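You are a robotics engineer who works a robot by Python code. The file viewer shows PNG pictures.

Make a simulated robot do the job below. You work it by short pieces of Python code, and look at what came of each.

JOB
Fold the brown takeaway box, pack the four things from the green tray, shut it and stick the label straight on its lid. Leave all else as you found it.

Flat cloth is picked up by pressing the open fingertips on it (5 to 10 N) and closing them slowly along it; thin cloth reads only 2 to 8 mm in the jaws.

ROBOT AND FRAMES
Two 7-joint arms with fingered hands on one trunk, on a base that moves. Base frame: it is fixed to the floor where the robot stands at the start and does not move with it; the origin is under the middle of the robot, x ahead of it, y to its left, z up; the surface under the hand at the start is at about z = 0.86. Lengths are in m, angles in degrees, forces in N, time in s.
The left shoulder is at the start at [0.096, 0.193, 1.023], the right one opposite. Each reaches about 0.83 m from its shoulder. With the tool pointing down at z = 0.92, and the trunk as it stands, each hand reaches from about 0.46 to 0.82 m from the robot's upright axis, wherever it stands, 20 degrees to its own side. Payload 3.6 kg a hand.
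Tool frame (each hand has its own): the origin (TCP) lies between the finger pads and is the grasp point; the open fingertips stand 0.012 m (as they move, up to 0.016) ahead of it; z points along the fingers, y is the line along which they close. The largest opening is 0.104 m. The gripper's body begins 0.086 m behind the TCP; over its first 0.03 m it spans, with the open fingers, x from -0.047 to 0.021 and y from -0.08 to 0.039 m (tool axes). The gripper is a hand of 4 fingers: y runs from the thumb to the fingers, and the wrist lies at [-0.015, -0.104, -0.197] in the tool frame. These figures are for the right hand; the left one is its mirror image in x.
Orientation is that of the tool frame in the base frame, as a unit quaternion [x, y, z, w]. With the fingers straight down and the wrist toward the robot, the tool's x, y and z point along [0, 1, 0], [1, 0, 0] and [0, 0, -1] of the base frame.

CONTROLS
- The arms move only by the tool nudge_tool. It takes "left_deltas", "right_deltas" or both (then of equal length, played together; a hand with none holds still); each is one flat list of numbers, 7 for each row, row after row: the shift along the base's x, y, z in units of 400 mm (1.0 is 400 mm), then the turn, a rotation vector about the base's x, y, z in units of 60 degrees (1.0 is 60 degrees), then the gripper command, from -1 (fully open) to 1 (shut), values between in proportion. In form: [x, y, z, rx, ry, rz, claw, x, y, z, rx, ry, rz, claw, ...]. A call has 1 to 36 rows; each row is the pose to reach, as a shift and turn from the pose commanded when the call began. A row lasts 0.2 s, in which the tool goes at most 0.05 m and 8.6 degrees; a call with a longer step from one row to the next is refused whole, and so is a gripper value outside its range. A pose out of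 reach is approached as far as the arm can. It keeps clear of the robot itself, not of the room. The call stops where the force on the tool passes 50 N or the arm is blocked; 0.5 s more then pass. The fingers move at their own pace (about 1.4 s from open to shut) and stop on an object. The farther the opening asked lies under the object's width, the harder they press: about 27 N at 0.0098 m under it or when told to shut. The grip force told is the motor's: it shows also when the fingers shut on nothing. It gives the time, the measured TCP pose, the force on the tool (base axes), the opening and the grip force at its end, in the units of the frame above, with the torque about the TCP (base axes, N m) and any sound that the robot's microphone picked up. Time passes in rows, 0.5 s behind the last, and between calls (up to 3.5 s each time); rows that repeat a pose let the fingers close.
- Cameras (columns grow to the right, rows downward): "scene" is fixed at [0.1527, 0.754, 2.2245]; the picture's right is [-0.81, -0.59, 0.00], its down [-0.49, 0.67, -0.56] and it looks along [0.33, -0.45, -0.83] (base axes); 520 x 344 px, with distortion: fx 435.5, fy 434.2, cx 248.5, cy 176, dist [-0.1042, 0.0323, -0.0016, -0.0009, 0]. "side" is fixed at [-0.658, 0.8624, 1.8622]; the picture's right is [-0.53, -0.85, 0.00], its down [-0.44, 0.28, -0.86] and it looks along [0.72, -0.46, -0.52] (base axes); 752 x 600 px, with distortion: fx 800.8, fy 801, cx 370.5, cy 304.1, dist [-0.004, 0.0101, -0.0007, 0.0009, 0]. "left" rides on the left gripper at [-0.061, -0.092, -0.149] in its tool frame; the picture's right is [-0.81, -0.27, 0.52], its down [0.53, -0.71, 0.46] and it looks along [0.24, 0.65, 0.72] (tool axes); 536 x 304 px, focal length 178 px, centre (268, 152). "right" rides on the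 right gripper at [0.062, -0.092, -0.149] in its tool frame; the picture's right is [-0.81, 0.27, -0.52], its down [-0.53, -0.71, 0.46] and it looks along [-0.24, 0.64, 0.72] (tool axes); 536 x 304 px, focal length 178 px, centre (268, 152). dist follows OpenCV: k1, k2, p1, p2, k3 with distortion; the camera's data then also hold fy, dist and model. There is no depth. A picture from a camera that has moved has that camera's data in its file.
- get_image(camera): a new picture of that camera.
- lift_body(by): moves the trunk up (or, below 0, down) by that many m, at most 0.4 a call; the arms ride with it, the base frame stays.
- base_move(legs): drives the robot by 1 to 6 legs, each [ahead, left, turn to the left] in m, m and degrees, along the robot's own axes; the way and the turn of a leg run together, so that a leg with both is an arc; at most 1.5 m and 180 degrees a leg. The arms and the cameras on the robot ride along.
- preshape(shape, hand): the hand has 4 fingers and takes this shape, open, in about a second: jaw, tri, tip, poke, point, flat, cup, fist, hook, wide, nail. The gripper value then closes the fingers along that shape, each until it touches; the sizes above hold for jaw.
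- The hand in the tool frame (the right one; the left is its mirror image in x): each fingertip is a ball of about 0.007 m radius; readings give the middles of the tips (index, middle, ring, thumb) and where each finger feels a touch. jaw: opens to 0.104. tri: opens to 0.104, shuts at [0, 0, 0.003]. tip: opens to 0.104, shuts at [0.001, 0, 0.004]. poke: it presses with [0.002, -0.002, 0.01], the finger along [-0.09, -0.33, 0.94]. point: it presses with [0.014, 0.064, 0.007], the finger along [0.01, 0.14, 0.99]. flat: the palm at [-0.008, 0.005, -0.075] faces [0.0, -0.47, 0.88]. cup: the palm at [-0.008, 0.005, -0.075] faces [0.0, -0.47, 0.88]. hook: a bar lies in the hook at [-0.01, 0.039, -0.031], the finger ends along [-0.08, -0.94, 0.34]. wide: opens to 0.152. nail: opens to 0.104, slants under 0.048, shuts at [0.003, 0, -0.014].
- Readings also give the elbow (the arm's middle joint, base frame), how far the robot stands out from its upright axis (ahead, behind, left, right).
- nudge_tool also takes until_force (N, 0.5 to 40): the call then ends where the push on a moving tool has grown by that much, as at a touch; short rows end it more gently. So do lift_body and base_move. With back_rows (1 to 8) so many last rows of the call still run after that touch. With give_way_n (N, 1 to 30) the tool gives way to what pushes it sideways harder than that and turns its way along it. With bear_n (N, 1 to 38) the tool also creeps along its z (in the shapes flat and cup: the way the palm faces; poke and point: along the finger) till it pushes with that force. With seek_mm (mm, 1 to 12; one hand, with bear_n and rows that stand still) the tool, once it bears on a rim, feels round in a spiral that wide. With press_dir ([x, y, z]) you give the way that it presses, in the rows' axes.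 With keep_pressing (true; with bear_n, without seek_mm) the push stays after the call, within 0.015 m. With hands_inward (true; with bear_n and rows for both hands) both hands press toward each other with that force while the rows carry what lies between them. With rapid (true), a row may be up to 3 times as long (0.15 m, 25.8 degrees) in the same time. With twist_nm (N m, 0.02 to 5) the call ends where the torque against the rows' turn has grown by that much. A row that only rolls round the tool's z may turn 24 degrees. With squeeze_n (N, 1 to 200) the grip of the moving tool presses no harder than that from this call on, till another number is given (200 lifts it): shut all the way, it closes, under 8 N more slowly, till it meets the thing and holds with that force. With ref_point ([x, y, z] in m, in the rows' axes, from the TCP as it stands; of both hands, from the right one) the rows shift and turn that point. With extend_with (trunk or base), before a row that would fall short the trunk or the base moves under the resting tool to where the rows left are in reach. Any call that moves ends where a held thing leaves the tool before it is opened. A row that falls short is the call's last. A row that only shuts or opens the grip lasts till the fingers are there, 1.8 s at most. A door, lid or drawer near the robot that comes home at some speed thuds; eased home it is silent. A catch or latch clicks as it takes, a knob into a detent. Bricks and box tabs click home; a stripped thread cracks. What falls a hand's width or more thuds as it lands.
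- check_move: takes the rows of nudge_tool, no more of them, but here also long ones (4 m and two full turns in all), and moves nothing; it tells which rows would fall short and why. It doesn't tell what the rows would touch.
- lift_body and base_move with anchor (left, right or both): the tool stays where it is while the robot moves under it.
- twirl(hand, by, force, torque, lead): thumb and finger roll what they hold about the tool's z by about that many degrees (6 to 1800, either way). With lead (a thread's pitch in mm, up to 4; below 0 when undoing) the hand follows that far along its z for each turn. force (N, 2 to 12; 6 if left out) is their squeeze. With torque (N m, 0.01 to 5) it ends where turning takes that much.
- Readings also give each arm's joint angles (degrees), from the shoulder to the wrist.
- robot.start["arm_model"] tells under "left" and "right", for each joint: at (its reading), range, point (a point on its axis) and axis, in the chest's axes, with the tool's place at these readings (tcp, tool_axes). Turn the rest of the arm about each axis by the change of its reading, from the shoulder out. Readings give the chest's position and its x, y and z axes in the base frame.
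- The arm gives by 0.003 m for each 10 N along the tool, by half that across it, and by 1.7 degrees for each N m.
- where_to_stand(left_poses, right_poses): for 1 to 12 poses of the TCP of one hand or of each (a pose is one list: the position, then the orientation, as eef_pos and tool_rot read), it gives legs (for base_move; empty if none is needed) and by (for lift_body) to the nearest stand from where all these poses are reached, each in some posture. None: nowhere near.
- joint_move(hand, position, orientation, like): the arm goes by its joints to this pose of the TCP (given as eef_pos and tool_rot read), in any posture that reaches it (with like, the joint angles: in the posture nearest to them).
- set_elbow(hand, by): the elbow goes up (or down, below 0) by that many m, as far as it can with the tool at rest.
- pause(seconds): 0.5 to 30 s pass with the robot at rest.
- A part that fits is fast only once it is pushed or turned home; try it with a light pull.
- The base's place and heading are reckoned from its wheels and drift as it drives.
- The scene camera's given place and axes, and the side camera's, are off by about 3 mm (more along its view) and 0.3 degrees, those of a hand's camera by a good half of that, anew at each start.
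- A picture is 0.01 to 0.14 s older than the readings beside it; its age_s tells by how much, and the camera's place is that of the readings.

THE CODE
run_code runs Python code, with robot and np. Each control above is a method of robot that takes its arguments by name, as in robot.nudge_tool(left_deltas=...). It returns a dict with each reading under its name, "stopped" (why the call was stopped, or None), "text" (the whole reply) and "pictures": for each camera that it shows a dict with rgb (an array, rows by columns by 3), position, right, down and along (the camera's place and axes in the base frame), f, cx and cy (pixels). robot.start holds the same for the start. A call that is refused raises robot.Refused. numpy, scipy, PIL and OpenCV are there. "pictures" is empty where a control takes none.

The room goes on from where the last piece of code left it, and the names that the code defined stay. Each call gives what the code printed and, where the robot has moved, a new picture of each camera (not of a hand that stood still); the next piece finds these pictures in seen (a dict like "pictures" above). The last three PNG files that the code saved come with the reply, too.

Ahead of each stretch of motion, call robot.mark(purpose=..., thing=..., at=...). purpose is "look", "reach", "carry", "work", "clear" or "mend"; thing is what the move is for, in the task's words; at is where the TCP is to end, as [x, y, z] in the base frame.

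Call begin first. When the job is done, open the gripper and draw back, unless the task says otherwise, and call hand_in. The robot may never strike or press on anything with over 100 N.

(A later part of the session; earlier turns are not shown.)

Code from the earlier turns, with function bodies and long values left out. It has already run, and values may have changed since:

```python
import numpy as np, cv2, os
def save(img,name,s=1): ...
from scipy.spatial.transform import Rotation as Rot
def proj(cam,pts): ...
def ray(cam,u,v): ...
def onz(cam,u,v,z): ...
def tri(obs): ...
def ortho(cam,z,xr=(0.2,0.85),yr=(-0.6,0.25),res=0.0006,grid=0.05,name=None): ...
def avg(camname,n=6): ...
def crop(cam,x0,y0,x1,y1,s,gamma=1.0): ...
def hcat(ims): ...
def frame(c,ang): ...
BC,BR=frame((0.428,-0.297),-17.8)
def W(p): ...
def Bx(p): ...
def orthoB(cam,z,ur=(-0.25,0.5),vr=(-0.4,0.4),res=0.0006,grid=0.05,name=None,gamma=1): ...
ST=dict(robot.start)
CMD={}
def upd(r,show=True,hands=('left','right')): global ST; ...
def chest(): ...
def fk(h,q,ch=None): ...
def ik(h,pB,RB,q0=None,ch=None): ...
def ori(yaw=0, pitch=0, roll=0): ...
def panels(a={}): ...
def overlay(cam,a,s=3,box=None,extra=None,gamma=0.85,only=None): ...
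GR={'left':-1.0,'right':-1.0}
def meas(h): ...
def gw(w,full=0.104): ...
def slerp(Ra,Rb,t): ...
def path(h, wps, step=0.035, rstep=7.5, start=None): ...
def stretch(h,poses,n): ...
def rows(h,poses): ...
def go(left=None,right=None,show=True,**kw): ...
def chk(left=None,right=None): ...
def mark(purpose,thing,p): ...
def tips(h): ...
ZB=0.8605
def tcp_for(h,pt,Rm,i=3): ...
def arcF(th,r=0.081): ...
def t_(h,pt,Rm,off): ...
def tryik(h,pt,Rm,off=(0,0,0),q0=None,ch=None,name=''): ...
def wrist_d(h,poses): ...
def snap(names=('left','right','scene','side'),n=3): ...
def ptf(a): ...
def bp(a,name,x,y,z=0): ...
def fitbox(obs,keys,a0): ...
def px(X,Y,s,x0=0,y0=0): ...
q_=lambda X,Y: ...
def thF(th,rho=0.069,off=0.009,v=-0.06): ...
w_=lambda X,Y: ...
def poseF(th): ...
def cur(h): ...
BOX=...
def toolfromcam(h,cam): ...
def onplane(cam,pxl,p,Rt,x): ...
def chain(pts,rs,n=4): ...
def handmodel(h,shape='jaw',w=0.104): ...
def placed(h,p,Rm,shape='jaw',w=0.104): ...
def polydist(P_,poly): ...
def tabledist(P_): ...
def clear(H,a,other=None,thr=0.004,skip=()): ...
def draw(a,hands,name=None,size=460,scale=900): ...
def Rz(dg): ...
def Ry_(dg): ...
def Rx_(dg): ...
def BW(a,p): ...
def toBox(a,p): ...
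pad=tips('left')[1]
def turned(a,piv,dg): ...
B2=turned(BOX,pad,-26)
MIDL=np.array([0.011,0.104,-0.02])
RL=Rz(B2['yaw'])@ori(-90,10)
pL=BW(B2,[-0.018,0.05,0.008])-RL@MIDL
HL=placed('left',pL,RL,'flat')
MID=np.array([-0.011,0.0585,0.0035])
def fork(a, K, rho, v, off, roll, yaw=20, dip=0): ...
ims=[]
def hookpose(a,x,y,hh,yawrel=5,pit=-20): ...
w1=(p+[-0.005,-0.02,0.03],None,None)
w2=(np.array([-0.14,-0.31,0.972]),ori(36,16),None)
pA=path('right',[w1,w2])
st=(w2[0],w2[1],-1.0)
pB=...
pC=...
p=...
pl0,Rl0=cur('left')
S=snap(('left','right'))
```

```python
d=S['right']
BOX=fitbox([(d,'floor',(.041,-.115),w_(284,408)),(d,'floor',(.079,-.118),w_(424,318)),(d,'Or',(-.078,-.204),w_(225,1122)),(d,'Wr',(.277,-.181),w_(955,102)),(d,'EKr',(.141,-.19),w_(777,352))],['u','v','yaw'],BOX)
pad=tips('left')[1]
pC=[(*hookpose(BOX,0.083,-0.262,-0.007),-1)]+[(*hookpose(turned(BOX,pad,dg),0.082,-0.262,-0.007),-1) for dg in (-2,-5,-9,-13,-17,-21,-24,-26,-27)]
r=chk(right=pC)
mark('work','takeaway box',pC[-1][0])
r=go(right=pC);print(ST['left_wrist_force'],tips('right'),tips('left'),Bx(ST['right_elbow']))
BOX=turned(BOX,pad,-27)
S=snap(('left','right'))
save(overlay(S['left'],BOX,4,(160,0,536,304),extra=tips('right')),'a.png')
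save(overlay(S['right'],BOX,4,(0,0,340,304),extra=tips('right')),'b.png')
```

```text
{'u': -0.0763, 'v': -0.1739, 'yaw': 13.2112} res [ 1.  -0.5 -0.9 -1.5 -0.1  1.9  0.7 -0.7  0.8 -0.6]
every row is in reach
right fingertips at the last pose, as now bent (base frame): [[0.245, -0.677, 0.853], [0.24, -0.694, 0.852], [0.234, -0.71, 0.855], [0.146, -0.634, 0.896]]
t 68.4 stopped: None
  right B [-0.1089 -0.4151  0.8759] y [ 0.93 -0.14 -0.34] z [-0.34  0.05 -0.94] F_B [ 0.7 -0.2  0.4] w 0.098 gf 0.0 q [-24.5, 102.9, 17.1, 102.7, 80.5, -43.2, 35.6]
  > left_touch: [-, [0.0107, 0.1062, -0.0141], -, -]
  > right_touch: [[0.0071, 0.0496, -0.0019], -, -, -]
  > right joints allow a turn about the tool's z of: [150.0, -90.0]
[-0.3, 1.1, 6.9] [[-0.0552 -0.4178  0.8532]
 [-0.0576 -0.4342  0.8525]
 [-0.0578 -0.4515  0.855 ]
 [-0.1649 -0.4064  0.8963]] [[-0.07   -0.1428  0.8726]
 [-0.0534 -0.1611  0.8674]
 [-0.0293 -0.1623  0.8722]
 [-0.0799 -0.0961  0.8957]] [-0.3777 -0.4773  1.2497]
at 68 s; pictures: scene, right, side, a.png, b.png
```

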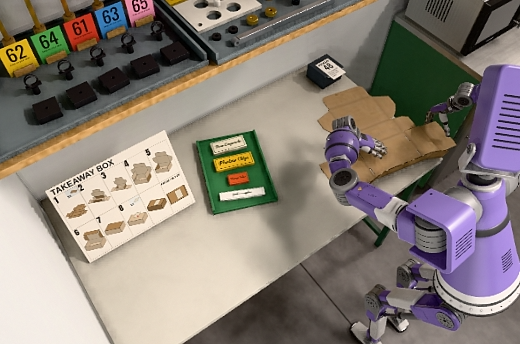

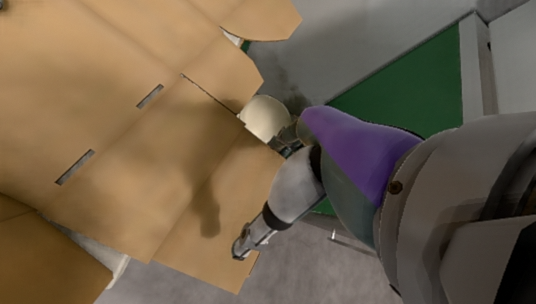

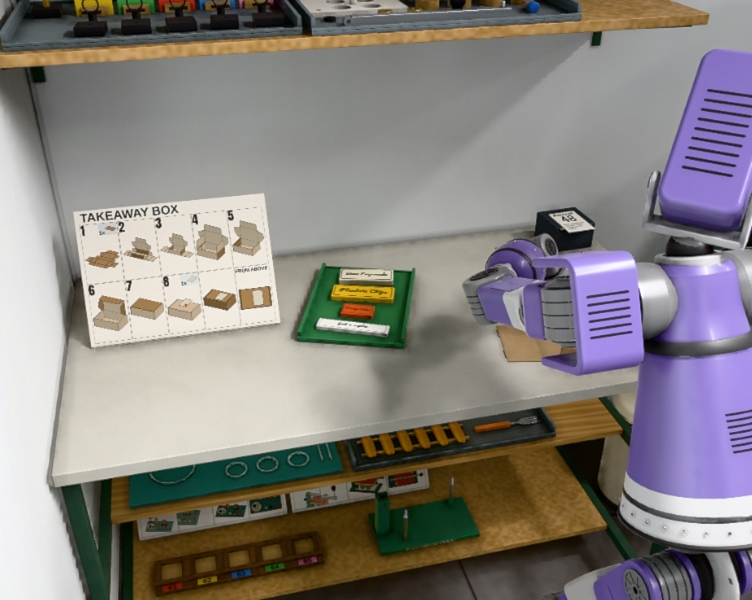

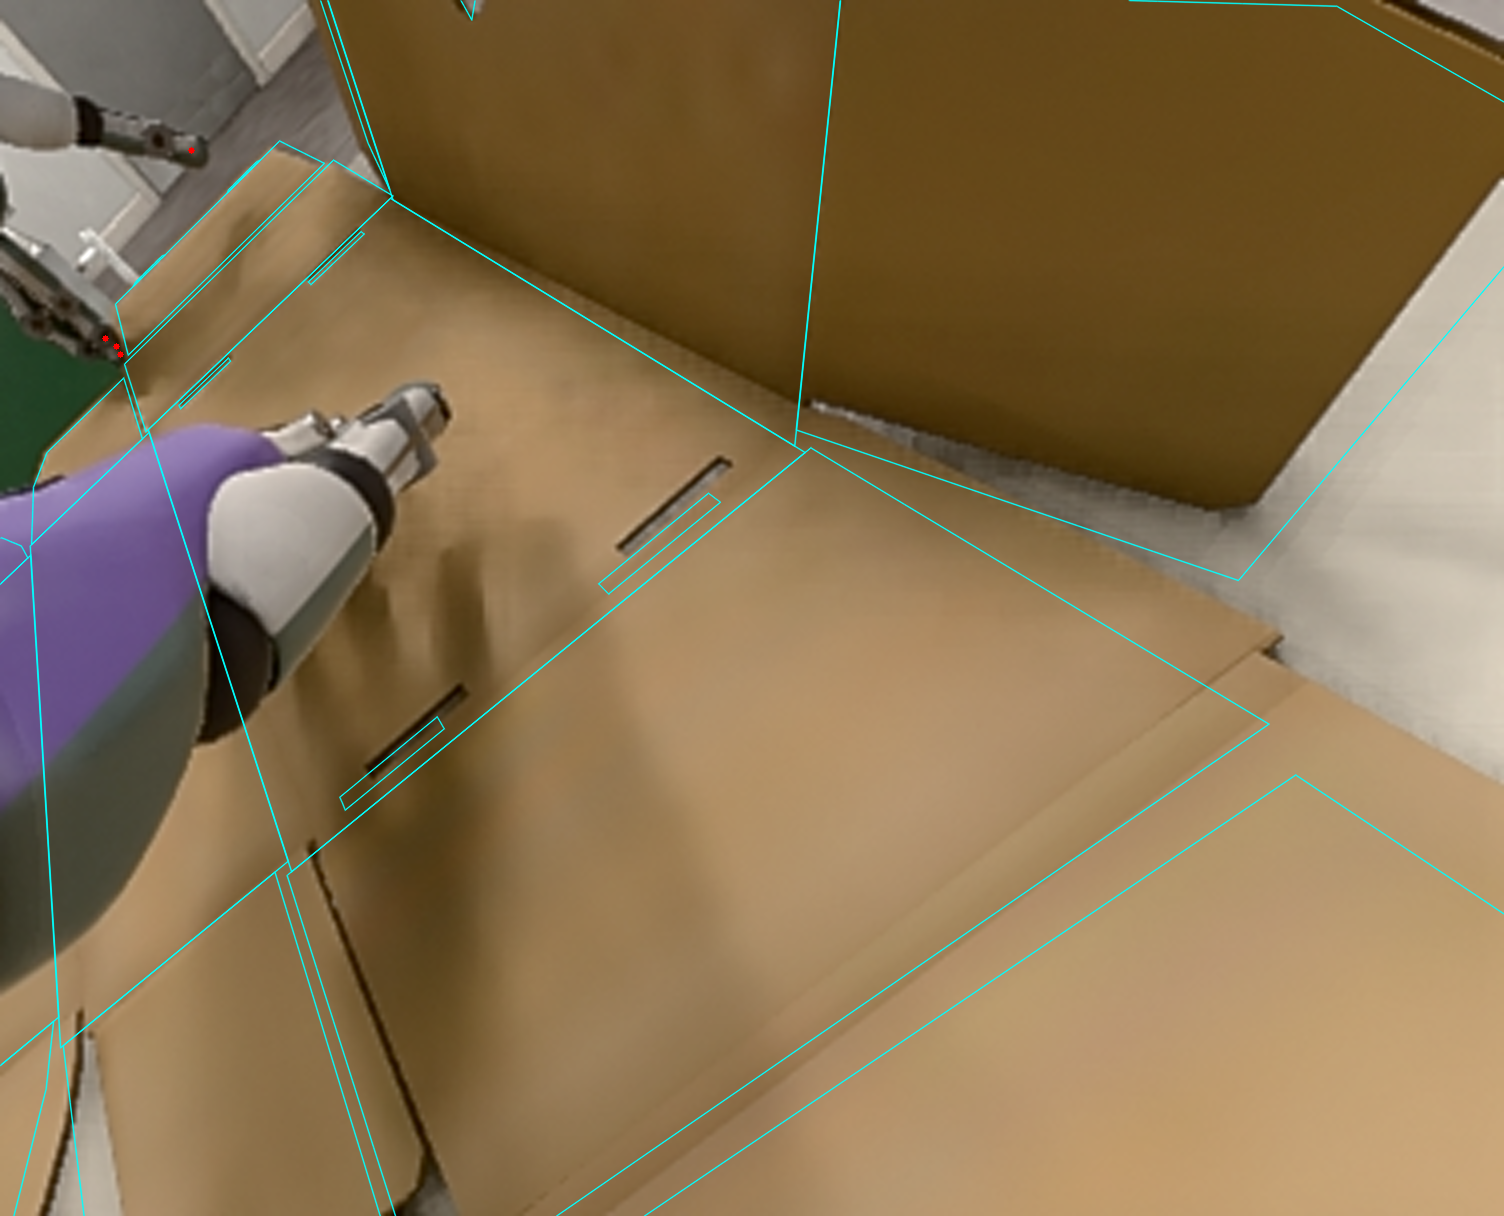

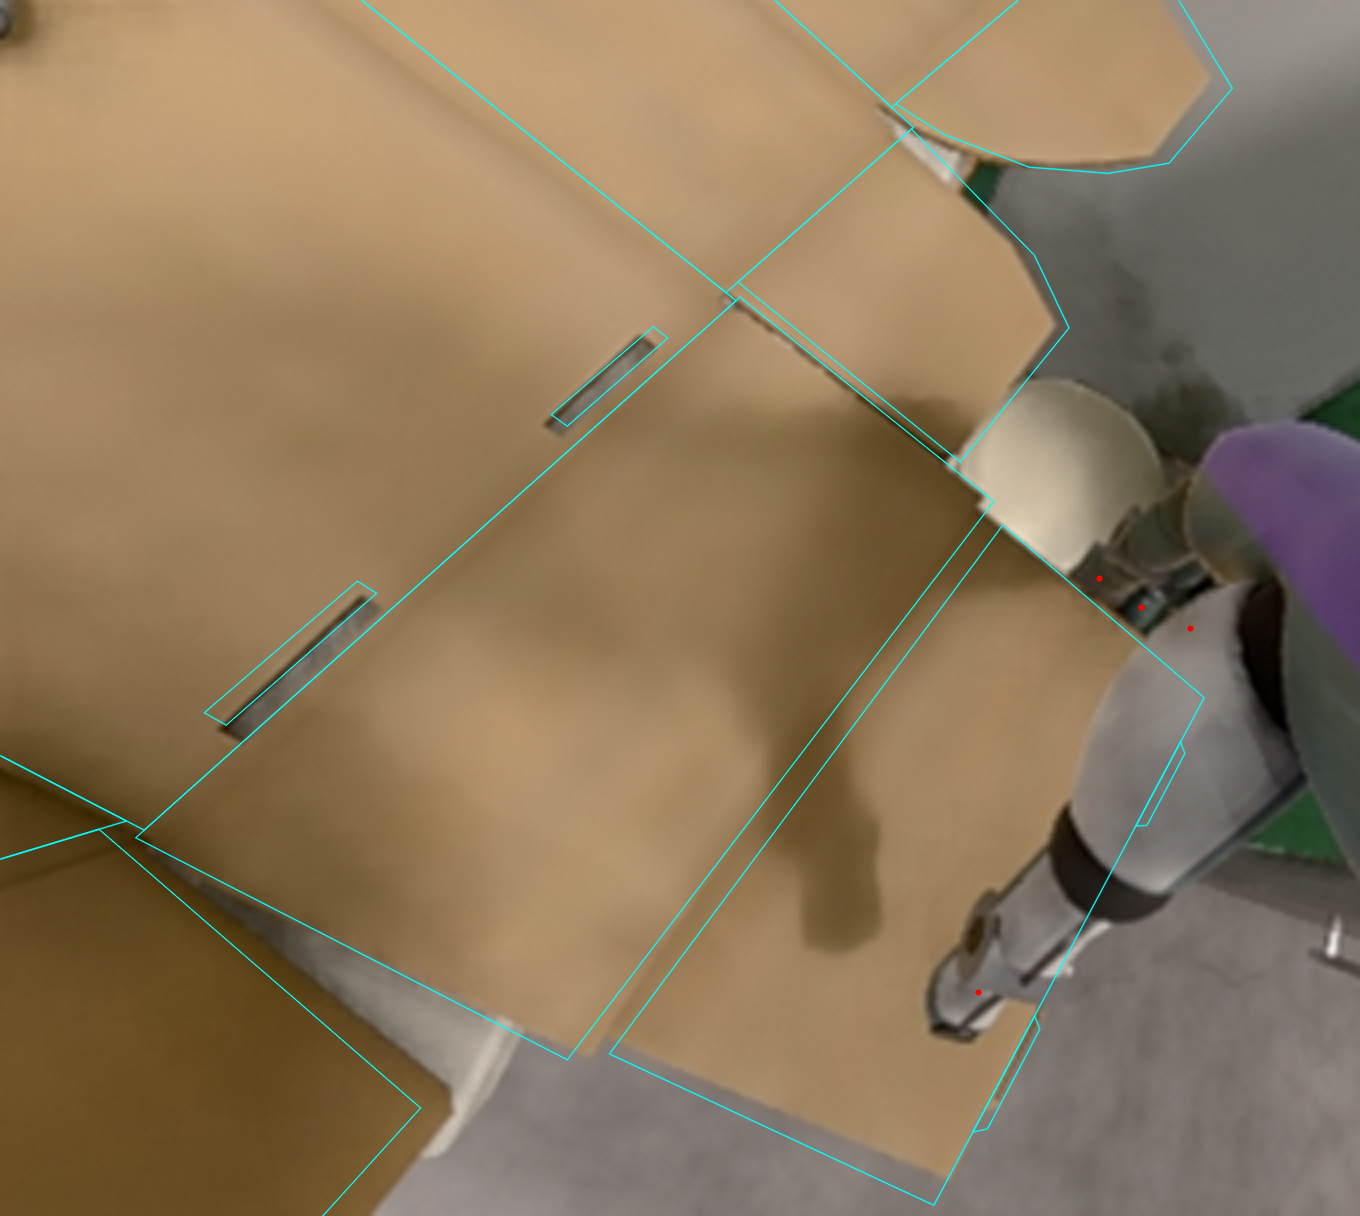

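```python
c=S['left'];d=S['right'];w0=lambda X,Y:px(X,Y,4,0,0)
BOX=fitbox([(d,'floor',(.041,-.115),w0(600,386)),(d,'floor',(-.041,-.115),w0(301,669)),(d,'floor',(.079,-.118),w0(725,298)),(d,'Wr',(.277,-.181),w0(1210,77)),(d,'EKr',(.141,-.19),w0(1055,325)),
 (c,'floor',(-.041,.115),q_(675,506)),(c,'floor',(.041,.115),q_(417,731)),(c,'Ol',(-.078,.204),q_(1282,637)),(c,'floor',(.079,.118),q_(311,845))],['u','v','yaw'],BOX)
RL=Rz(BOX['yaw'])@ori(-90,12);pL=BW(BOX,[-0.022,0.06,0.008])-RL@MIDL
HL=placed('left',pL,RL,'flat');print(clear(HL,BOX));print(clear(HL,dict(BOX,K=146)))
pl0,Rl0=meas('left')
pl=path('left',[(pl0+[0,0,0.014],None,None,0.014),(pL+[0,0,0.014],RL,None,0.02),(pL+[0,0,0.004],RL,None)])
for p,Rm,g in pl: print('L',clear(placed('left',p,Rm,'flat'),BOX,thr=0.002))
# right: from the flap's edge round the ear to under the wing
pr=path('right',[(*hookpose(BOX,0.10,-0.262,-0.010),-1),(*fork(BOX,0,0.07,-0.245,0.03,55,0,45),-1),(*fork(BOX,0,0.125,-0.215,0.036,42,0,8),-1),(*fork(BOX,0,0.135,-0.145,0.036,40,0,0),-1,0.025)])
for p,Rm,g in pr: print('R',toBox(BOX,p+Rm@MID),clear(placed('right',p,Rm),BOX))
print(wrist_d('right',pr))
FK=((0,.135,-.145,.036,40,0,0),(8,.135,-.143,.026,42,0,0),(18,.132,-.125,.02,46,3,0),(30,.128,-.108,.015,50,8,0),(45,.122,-.103,.010,56,14,0),(60,.12,-.103,.010,63,18,0),(75,.118,-.103,.010,72,22,2),(90,.118,-.103,.012,81,24,4),(105,.118,-.103,.015,88,26,6),(120,.118,-.103,.018,94,28,8),(135,.118,-.103,.02,98,30,10),(148,.118,-.103,.022,100,30,12))
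pK=[]
for k in FK:
    p,Rm=fork(BOX,*k);pK.append((p,Rm,-1));print(k[0],clear(placed('right',p,Rm),dict(BOX,K=k[0]),HL))
pKK=path('right',pK,start=pr[-1])
r=chk(left=pl,right=pr);r=chk(right=pr+pKK)
```

```text
{'u': -0.085, 'v': -0.163, 'yaw': -12.0413} res [ 2.9  0.3  1.3  1.3  1.  -0.8  3.   0.4  2.7  0.3  0.8  0.1 -0.   0.5  3.8  1.2 -0.7 -1.1]
['idx-floor 3', 'mid-floor -0', 'mid-table 1', 'ring-floor 1', 'ring-table 2', 'thumb-F 1', 'thumb-EFl 2']
['idx-floor 3', 'mid-floor -0', 'mid-table 1', 'ring-floor 1', 'ring-EKl 0', 'ring-table 2', 'thumb-F 1', 'thumb-EFl 2', 'palm-EKl -2', 'palm-Wl -1']
L []
L []
L []
L []
L []
L []
L ['thumb-F 2']
R [ 0.1   -0.262 -0.01 ] []
R [ 0.1068 -0.2606 -0.0116] []
R [ 0.1133 -0.2591 -0.0135] []
R [ 0.1194 -0.2575 -0.0157] []
R [ 0.1253 -0.2556 -0.0181] []
R [ 0.1309 -0.2534 -0.0208] []
R [ 0.1363 -0.251  -0.0237] []
R [ 0.1415 -0.2482 -0.0268] []
R [ 0.1465 -0.245  -0.03  ] []
R [ 0.1558 -0.241  -0.0322] []
R [ 0.165  -0.2365 -0.0339] []
R [ 0.1742 -0.2316 -0.0352] []
R [ 0.1833 -0.2264 -0.036 ] []
R [ 0.1924 -0.2208 -0.0363] []
R [ 0.2015 -0.215  -0.036 ] []
R [ 0.2048 -0.1917 -0.0361] []
R [ 0.2082 -0.1683 -0.0361] []
R [ 0.2115 -0.145  -0.036 ] []
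[0.438 0.447 0.454 0.46  0.465 0.47  0.473 0.475 0.476 0.498 0.52  0.541 0.562 0.581 0.6   0.599 0.598 0.597]
0 []
8 ['idx-Wr -5']
18 ['idx-Wr -9', 'mid-Wr -5', 'ring-table 3']
30 ['idx-L -0', 'idx-Wr -10', 'mid-Wr -10', 'ring-Wr -1']
45 ['idx-L -3', 'idx-Wr -10', 'mid-L 0', 'mid-Wr -10', 'ring-L 3', 'ring-Wr -4']
60 ['idx-L -0', 'idx-Wr -9', 'mid-L 1', 'mid-Wr -7', 'ring-L 2', 'ring-Wr -3', 'palm-Wr 1']
75 ['idx-L 2', 'idx-Wr -2', 'mid-L 1', 'mid-Wr -3', 'ring-L 0', 'ring-Wr -2', 'palm-Wr 0']
90 ['mid-L 3', 'mid-Wr 1', 'ring-L 1', 'ring-Wr -0', 'palm-Wr 2']
105 ['ring-L 2', 'ring-Wr 2']
120 ['ring-L 2', 'ring-Wr 3']
135 ['ring-L 1', 'ring-Wr 2']
148 ['ring-L 1', 'ring-Wr 2', 'thumb-Wr -4']
right hand would fall short: row 12, 13, 14, 15, 16, 17, 18 (row 12: joint 1, 5 at its end (1 is at the shoulder); short by 0.012 m and 7.0 degrees; another posture of the arm reaches the last pose; with extend_with the robot looks for a place from which the rows are in reach)
left fingertips at the last pose, as now bent (base frame): [[0.292, -0.346, 0.869], [0.307, -0.367, 0.866], [0.331, -0.37, 0.87], [0.289, -0.295, 0.885]]
right fingertips at the last pose, as now bent (base frame): [[0.423, -0.665, 0.835], [0.412, -0.658, 0.823], [0.4, -0.655, 0.812], [0.352, -0.627, 0.922]]
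right hand would fall short: row 12, 13, 14, 15, 16, 17, 18, 19, 20, 21, 22, 23, 24, 25, 26, 27, 28, 29, 30, 31, 32, 33, 34 (row 12: joint 1, 5 at its end (1 is at the shoulder); short by 0.012 m and 7.0 degrees; another posture of the arm reaches the last pose; with extend_with the robot looks for a place from which the rows are in reach)
right fingertips at the last pose, as now bent (base frame): [[0.237, -0.506, 0.957], [0.239, -0.51, 0.941], [0.241, -0.518, 0.925], [0.12, -0.514, 0.947]]
at 68 s; pictures: scene, side
```

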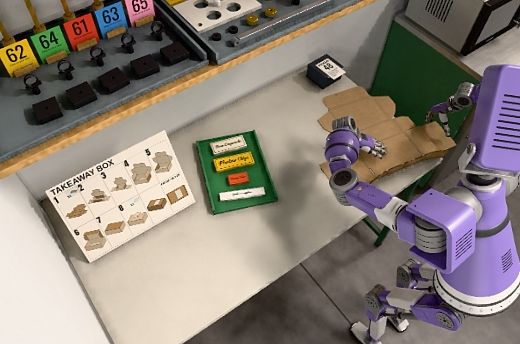

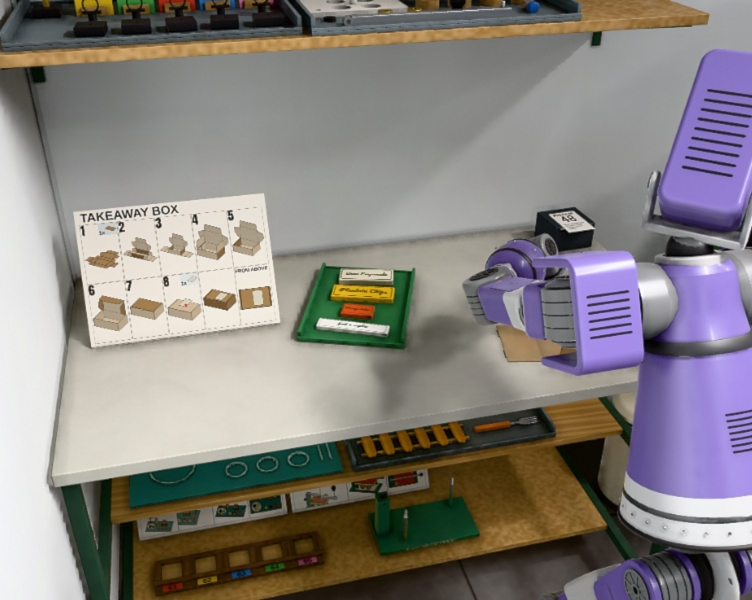

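```python
mark('reach','takeaway box back wall',pr[-1][0])
upd(robot.set_elbow(hand='right',by=-0.2),hands=('right',));print(Bx(ST['right_elbow']))
pr=path('right',[(*hookpose(BOX,0.10,-0.262,-0.010),-1),(*fork(BOX,0,0.07,-0.245,0.03,55,-5,45),-1),(*fork(BOX,0,0.13,-0.205,0.036,44,-14,8),-1),(*fork(BOX,0,0.14,-0.145,0.036,42,-14,0),-1,0.025)])
for p,Rm,g in pr:
    cl=clear(placed('right',p,Rm),BOX)
    if cl: print('R',toBox(BOX,p+Rm@MID),cl)
FK=((8,.14,-.143,.026,43,-13,0),(18,.135,-.125,.02,46,-8,0),(30,.128,-.108,.015,50,2,0),(45,.122,-.103,.010,56,11,0),(60,.12,-.103,.010,63,17,0),(75,.118,-.103,.010,72,22,2),(90,.118,-.103,.012,81,24,4),(105,.118,-.103,.015,88,26,6),(120,.118,-.103,.018,94,28,8),(135,.118,-.103,.02,98,30,10),(148,.118,-.103,.022,100,30,12))
pK=[(*fork(BOX,*k),-1) for k in FK]
pKK=path('right',pK,start=pr[-1]);print(wrist_d('right',pr+pKK))
r=chk(left=pl,right=pr);r=chk(right=pr+pKK)
```

```text
t 69.9 stopped: None
  right B [-0.109  -0.4152  0.8758] y [ 0.93 -0.14 -0.35] z [-0.34  0.05 -0.94] F_B [-0.4 -0.3 -0.4] w 0.0962 gf 0.0 q [-54.4, 95.9, 54.2, 102.7, 75.7, -52.1, 32.9]
  > left_touch: [-, [0.0109, 0.1054, -0.0146], -, -]
  > right hand out of reach, approached as far as the arm can: row 1
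[-0.3986 -0.4853  1.2145]
R [ 0.2165 -0.145  -0.036 ] ['idx-Wr -2']
[0.438 0.443 0.448 0.452 0.455 0.457 0.458 0.458 0.458 0.475 0.492 0.509 0.525 0.54  0.54  0.541 0.542 0.533 0.525 0.528 0.532 0.534 0.536 0.535 0.535 0.531
 0.528 0.52  0.511 0.498 0.487 0.479 0.47 ]
right hand would fall short: row 12, 13, 14, 15, 16, 17 (row 12: joint 1, 5 at its end (1 is at the shoulder); short by 0.006 m and 3.0 degrees; another posture of the arm reaches the last pose; with extend_with the robot looks for a place from which the rows are in reach)
left fingertips at the last pose, as now bent (base frame): [[0.292, -0.346, 0.87], [0.307, -0.366, 0.867], [0.33, -0.37, 0.87], [0.289, -0.295, 0.885]]
right fingertips at the last pose, as now bent (base frame): [[0.426, -0.668, 0.836], [0.417, -0.66, 0.823], [0.404, -0.658, 0.812], [0.369, -0.604, 0.917]]
right hand would fall short: row 12, 13, 14, 15, 16, 17, 18, 19, 20, 21, 22, 23, 24, 25, 26, 27, 28, 29, 30, 31, 32, 33 (row 12: joint 1, 5 at its end (1 is at the shoulder); short by 0.006 m and 3.0 degrees; another posture of the arm reaches the last pose; with extend_with the robot looks for a place from which the rows are in reach)
right fingertips at the last pose, as now bent (base frame): [[0.237, -0.507, 0.958], [0.239, -0.51, 0.941], [0.241, -0.518, 0.925], [0.12, -0.514, 0.947]]
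at 71 s; pictures: scene, side
```

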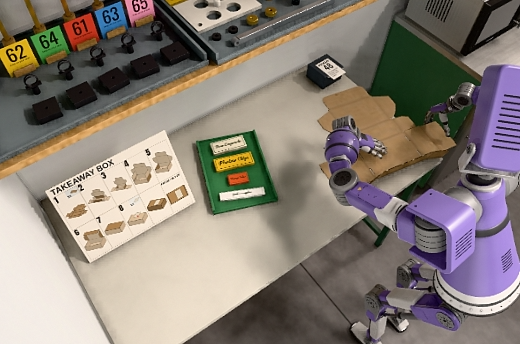

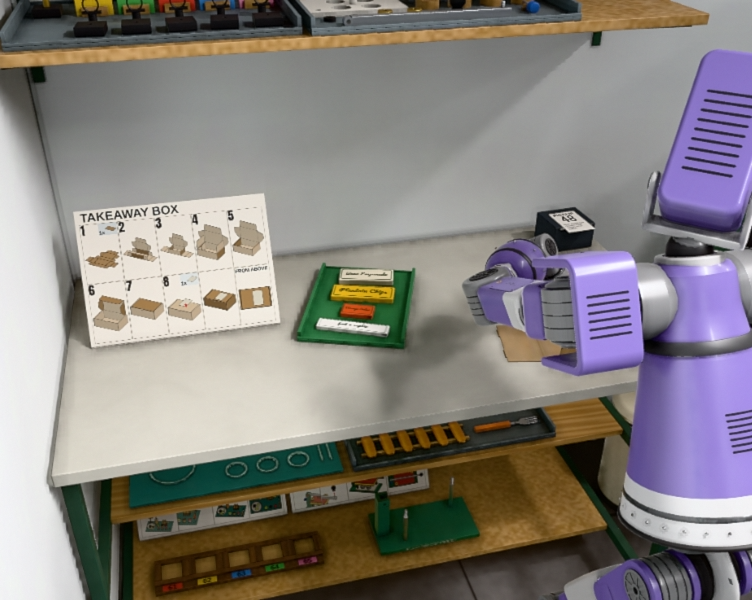

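```python
def jsim(h,q0,q1,a,other=None,shape='jaw',n=12):
    for t in np.linspace(0,1,n):
        p,Rm,pts=fk(h,np.array(q0)*(1-t)+np.array(q1)*t);p=Bx(p);Rm=BR.T@Rm
        print(round(t,2),toBox(a,p).round(3),'elbow',Bx(pts[3]).round(2),clear(placed(h,p,Rm,shape),a,other,thr=0.015))
pA_,RA_=hookpose(BOX,0.12,-0.335,0.02)
qA,e=ik('right',pA_,RA_);print(qA,e)
pB_,RB_=fork(BOX,0,0.125,-0.25,0.025,44,-14,8)
qB,e=ik('right',pB_,RB_,[50,35,10,55,88,-75,40]);print(qB,e)
jsim('right',qA,qB,BOX)
print('direct');jsim('right',ST['right_joint angles'],qB,BOX)
```

```text
[-34.0516  99.1811  34.0523  85.1448  94.6226 -50.0616   8.9888] 0.0008249750193031053
[ 42.7061  44.4334   9.495   57.9567  82.8768 -68.7889  46.1804] 0.0001249012157013922
0.0 [ 0.065 -0.329  0.043] elbow [-0.39 -0.48  1.23] []
0.09 [ 0.068 -0.36   0.058] elbow [-0.41 -0.49  1.22] []
0.18 [ 0.067 -0.385  0.066] elbow [-0.43 -0.49  1.21] []
0.27 [ 0.064 -0.402  0.068] elbow [-0.45 -0.49  1.19] []
0.36 [ 0.063 -0.411  0.063] elbow [-0.46 -0.49  1.17] []
0.45 [ 0.065 -0.412  0.054] elbow [-0.46 -0.48  1.14] []
0.55 [ 0.071 -0.403  0.042] elbow [-0.46 -0.47  1.12] []
0.64 [ 0.083 -0.385  0.03 ] elbow [-0.45 -0.46  1.09] []
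0.73 [ 0.099 -0.359  0.02 ] elbow [-0.43 -0.45  1.07] []
0.82 [ 0.119 -0.324  0.014] elbow [-0.41 -0.43  1.05] []
0.91 [ 0.143 -0.281  0.014] elbow [-0.39 -0.42  1.03] []
1.0 [ 0.169 -0.233  0.022] elbow [-0.36 -0.4   1.02] []
direct
0.0 [ 0.03  -0.253  0.017] elbow [-0.4  -0.49  1.21] ['idx-Nr 1', 'mid-Nr 3', 'ring-Nr 5']
0.09 [ 0.045 -0.3    0.039] elbow [-0.42 -0.49  1.21] []
0.18 [ 0.052 -0.341  0.056] elbow [-0.45 -0.49  1.2 ] []
0.27 [ 0.053 -0.374  0.064] elbow [-0.46 -0.49  1.19] []
0.36 [ 0.052 -0.396  0.064] elbow [-0.48 -0.49  1.17] []
0.45 [ 0.052 -0.407  0.057] elbow [-0.48 -0.48  1.14] []
0.55 [ 0.057 -0.407  0.044] elbow [-0.48 -0.47  1.11] []
0.64 [ 0.068 -0.393  0.03 ] elbow [-0.47 -0.46  1.09] []
0.73 [ 0.086 -0.368  0.017] elbow [-0.45 -0.45  1.06] []
0.82 [ 0.11  -0.332  0.01 ] elbow [-0.42 -0.43  1.04] []
0.91 [ 0.138 -0.286  0.011] elbow [-0.39 -0.42  1.03] []
1.0 [ 0.169 -0.233  0.022] elbow [-0.36 -0.4   1.02] []
at 71 s; pictures: none, as the robot has not moved
```

```python
mark('reach','takeaway box floor',pL)
r=go(left=pl,right=path('right',[(*hookpose(BOX,0.108,-0.29,0.0),-1,0.01)]));print(tips('left'))
r=go(left=[(pL,RL,GR['left'])]*5,bear_n=13,press_dir=[0,0,-1]);print(toBox(BOX,tips('left')))
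mark('reach','takeaway box back wall',pB_)
def jmove(h,p,Rm,like):
    r=upd(robot.joint_move(hand=h,position=[float(x) for x in W(p)],orientation=[float(x) for x in Rot.from_matrix(BR@Rm).as_quat()],like=[float(x) for x in like]),hands=(h,));CMD[h]=(np.array(p),Rm);return r
r=jmove('right',pB_,RB_,qB);print(ST['left_wrist_force'])
S=snap(('left','right'))
save(overlay(S['left'],BOX,4,(160,0,536,304),extra=tips('right')),'a.png')
save(overlay(S['right'],BOX,4,(0,0,340,304),extra=tips('right')),'b.png')
```

```text
t 72.7 stopped: None
  left B [-0.0838 -0.0031  0.83  ] y [-0.2  -0.96  0.19] z [-0.04 -0.19 -0.98] F_B [ 0.2 -0.   0.6] w 0.0 gf 0.0 q [71.2, 29.3, -68.8, 86.0, 97.1, -58.7, -64.9]
  right B [-0.0886 -0.4528  0.8834] y [ 0.93 -0.11 -0.35] z [-0.34  0.04 -0.94] F_B [-0.6  0.2  0.4] w 0.0962 gf 0.0 q [-50.2, 99.7, 48.0, 91.8, 86.0, -48.8, 20.5]
  > left_touch: [-, [0.0095, 0.105, -0.0147], -, -]
  > left joints allow a turn about the tool's z of: [130.0, -150.0]
  > right joints allow a turn about the tool's z of: [130.0, -70.0]
[[-0.1138 -0.0883  0.8718]
 [-0.0948 -0.1029  0.8701]
 [-0.07   -0.0991  0.8721]
 [-0.1324 -0.0409  0.8866]]
t 74.2 stopped: None
  left B [-0.084  -0.0052  0.8201] y [-0.2  -0.95  0.23] z [-0.04 -0.22 -0.97] F_B [ 0.6  1.9 11.5] w 0.0959 gf 0.1 q [69.5, 28.7, -67.7, 83.7, 98.8, -58.3, -68.7]
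  > left_mean force: [1.4, 1.87, 9.25]
  > left_touch: [[-0.0123, 0.096, -0.0218], [0.0103, 0.1082, -0.0194], [0.0332, 0.0967, -0.0211], [-0.0461, 0.0588, -0.0395]]
  > right_mean force: [-0.24, 0.06, -0.16]
  > left joints allow a turn about the tool's z of: [130.0, -170.0]
[[-0.0442  0.0663  0.0075]
 [-0.022   0.0532  0.0068]
 [ 0.0008  0.0638  0.0076]
 [-0.0703  0.1103  0.0176]]
t 78.3 stopped: None
  right B [ 0.0314 -0.4262  0.8831] y [ 0.59 -0.47 -0.66] z [ 0.36  0.88 -0.31] F_B [-0.3  0.1  0.4] w 0.0962 gf 0.1 q [43.1, 44.4, 9.3, 56.9, 83.0, -69.0, 45.4]
  > left_touch: [[-0.0112, 0.0937, -0.0174], [0.0115, 0.105, -0.0158], [0.0329, 0.0955, -0.018], [-0.0478, 0.0592, -0.0396]]
[1.2, 1.7, 14.6]
at 78 s; pictures: scene, right, left, side, a.png, b.png
```

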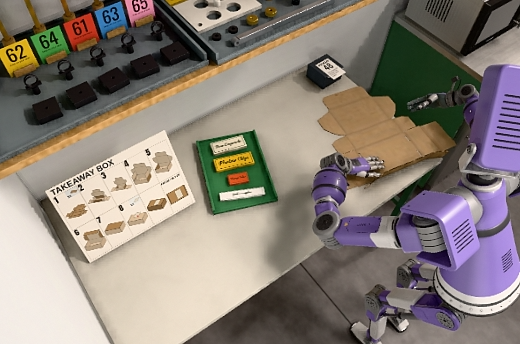

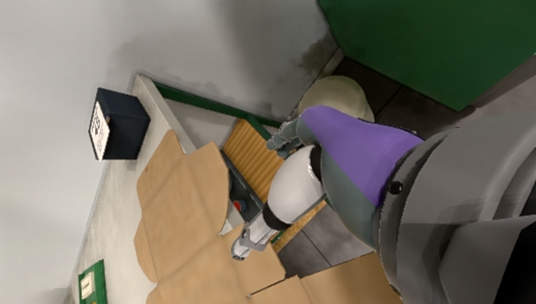

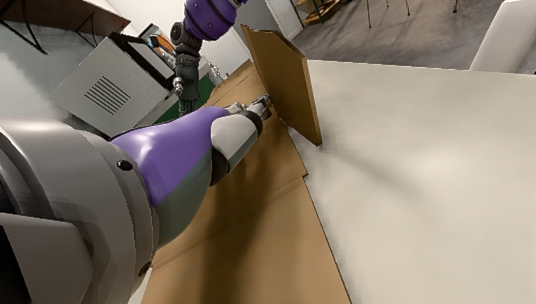

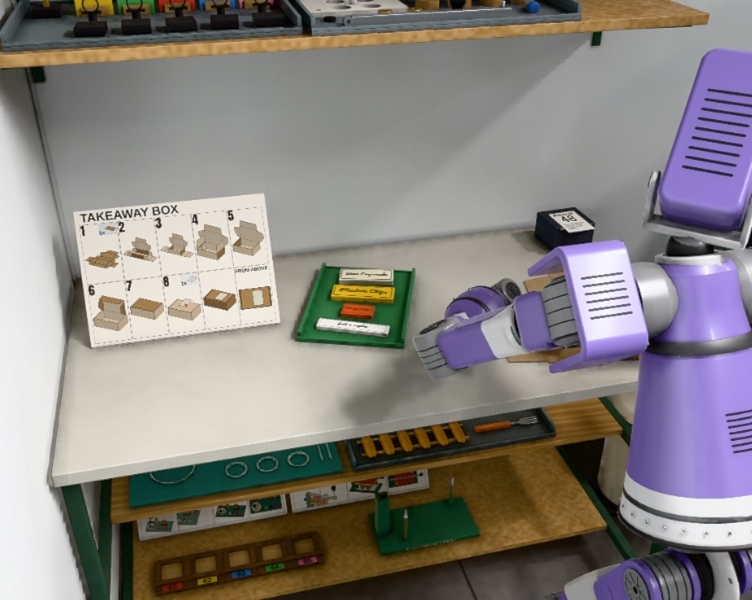

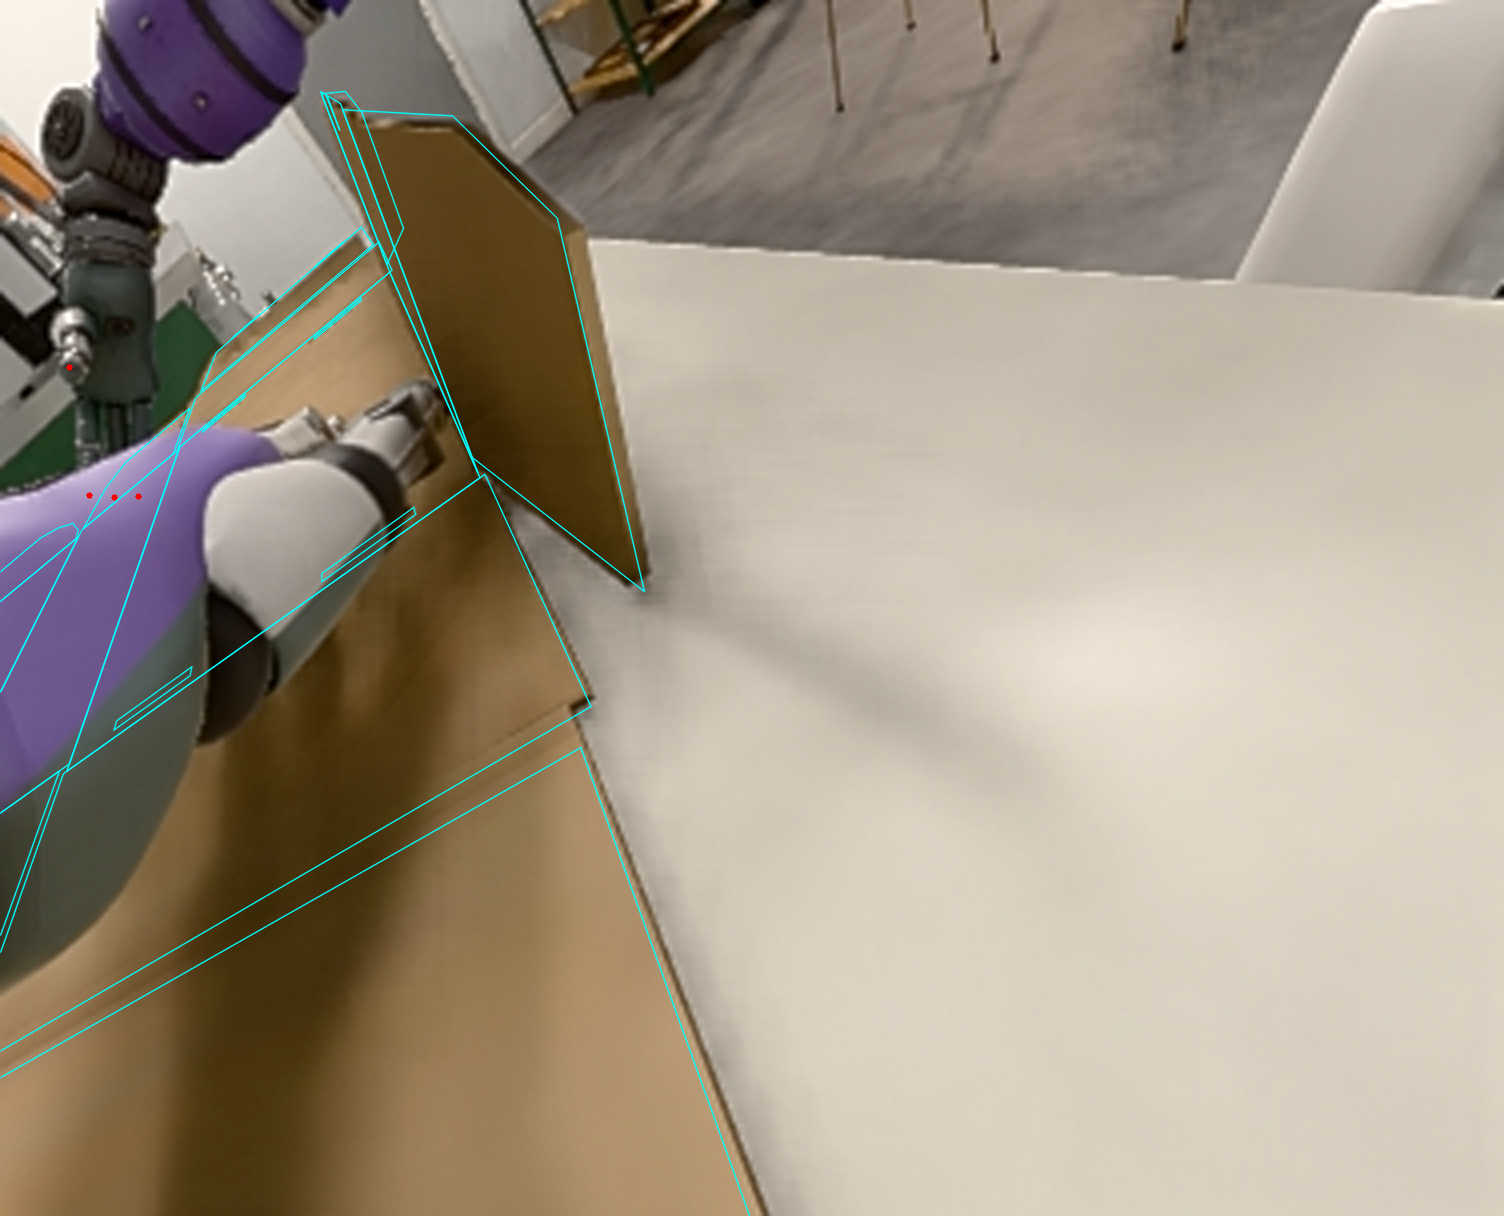

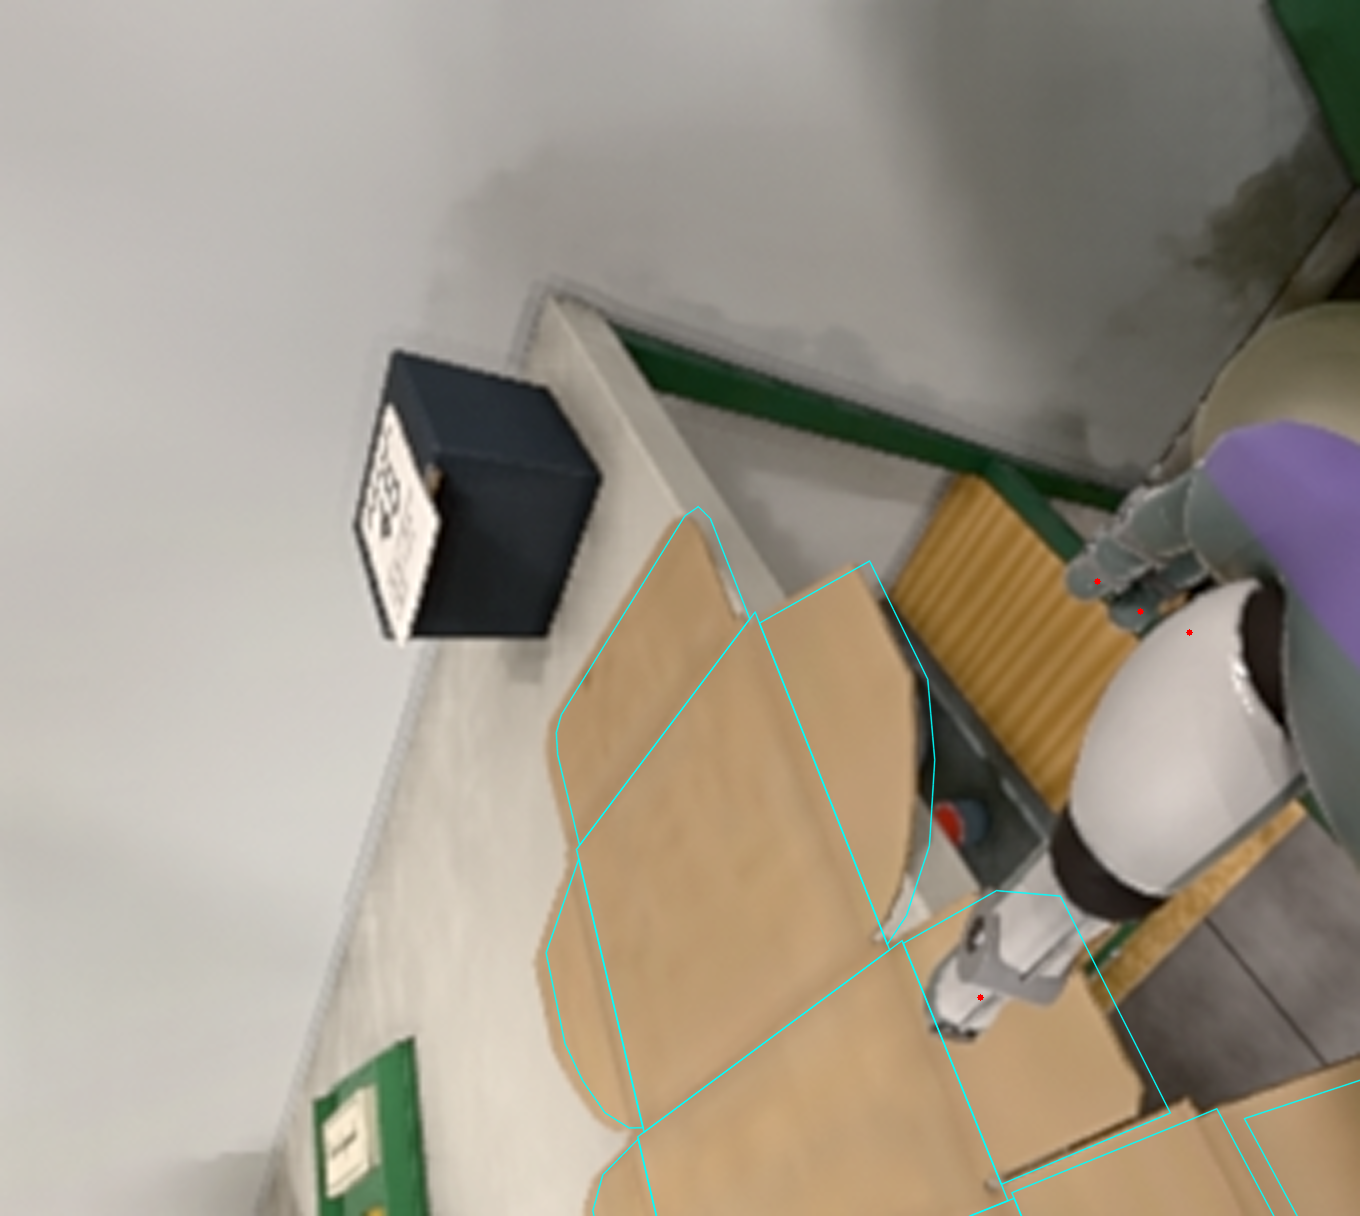

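```python
BOX['v']+=0.004
pr=path('right',[(*fork(BOX,0,0.132,-0.20,0.036,44,-14,6),-1),(*fork(BOX,0,0.14,-0.145,0.036,42,-14,0),-1,0.025)])
pK=[(*fork(BOX,*k),-1) for k in FK]
pKK=path('right',pK[:9],start=pr[-1],step=0.02)
r=chk(right=pr+pKK)
if 'every row' in r['text']:
    mark('work','takeaway box back wall',pKK[-1][0])
    r=go(right=pr+pKK);print(ST['left_wrist_force'],toBox(BOX,tips('right')))
    S=snap();BOX['K']=115;BOX['L']=15
    save(overlay(S['left'],BOX,4,(100,0,450,304),extra=tips('right')),'a.png')
    save(overlay(S['right'],BOX,3,(0,0,536,304),extra=tips('right')),'b.png')
    save(crop(S['scene'],300,70,480,220,6),'c.png')
```

```text
every row is in reach
right fingertips at the last pose, as now bent (base frame): [[0.276, -0.527, 0.989], [0.276, -0.528, 0.972], [0.277, -0.534, 0.955], [0.157, -0.526, 0.983]]
t 85.6 stopped: None
  right B [-0.129  -0.2864  0.9827] y [ 0.96  0.28 -0.  ] z [-0.27  0.95 -0.16] F_B [ 1.5 -0.7 -1.4] w 0.0963 gf 0.1 q [25.6, 32.6, 29.1, 83.7, 111.5, -98.3, 5.5]
  > left_touch: [[-0.0121, 0.0949, -0.0196], [0.0107, 0.1061, -0.0179], -, -]
  > right_touch: [-, -, [-0.0297, 0.0579, 0.002], -]
  > right joints allow a turn about the tool's z of: [130.0, -60.0]
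[-0.2, 1.4, 13.1] [[ 0.0276 -0.1049  0.1275]
 [ 0.0342 -0.1047  0.1103]
 [ 0.0408 -0.1096  0.0945]
 [-0.071  -0.16    0.1226]]
at 86 s; pictures: scene, right, side, a.png, b.png, c.png
```

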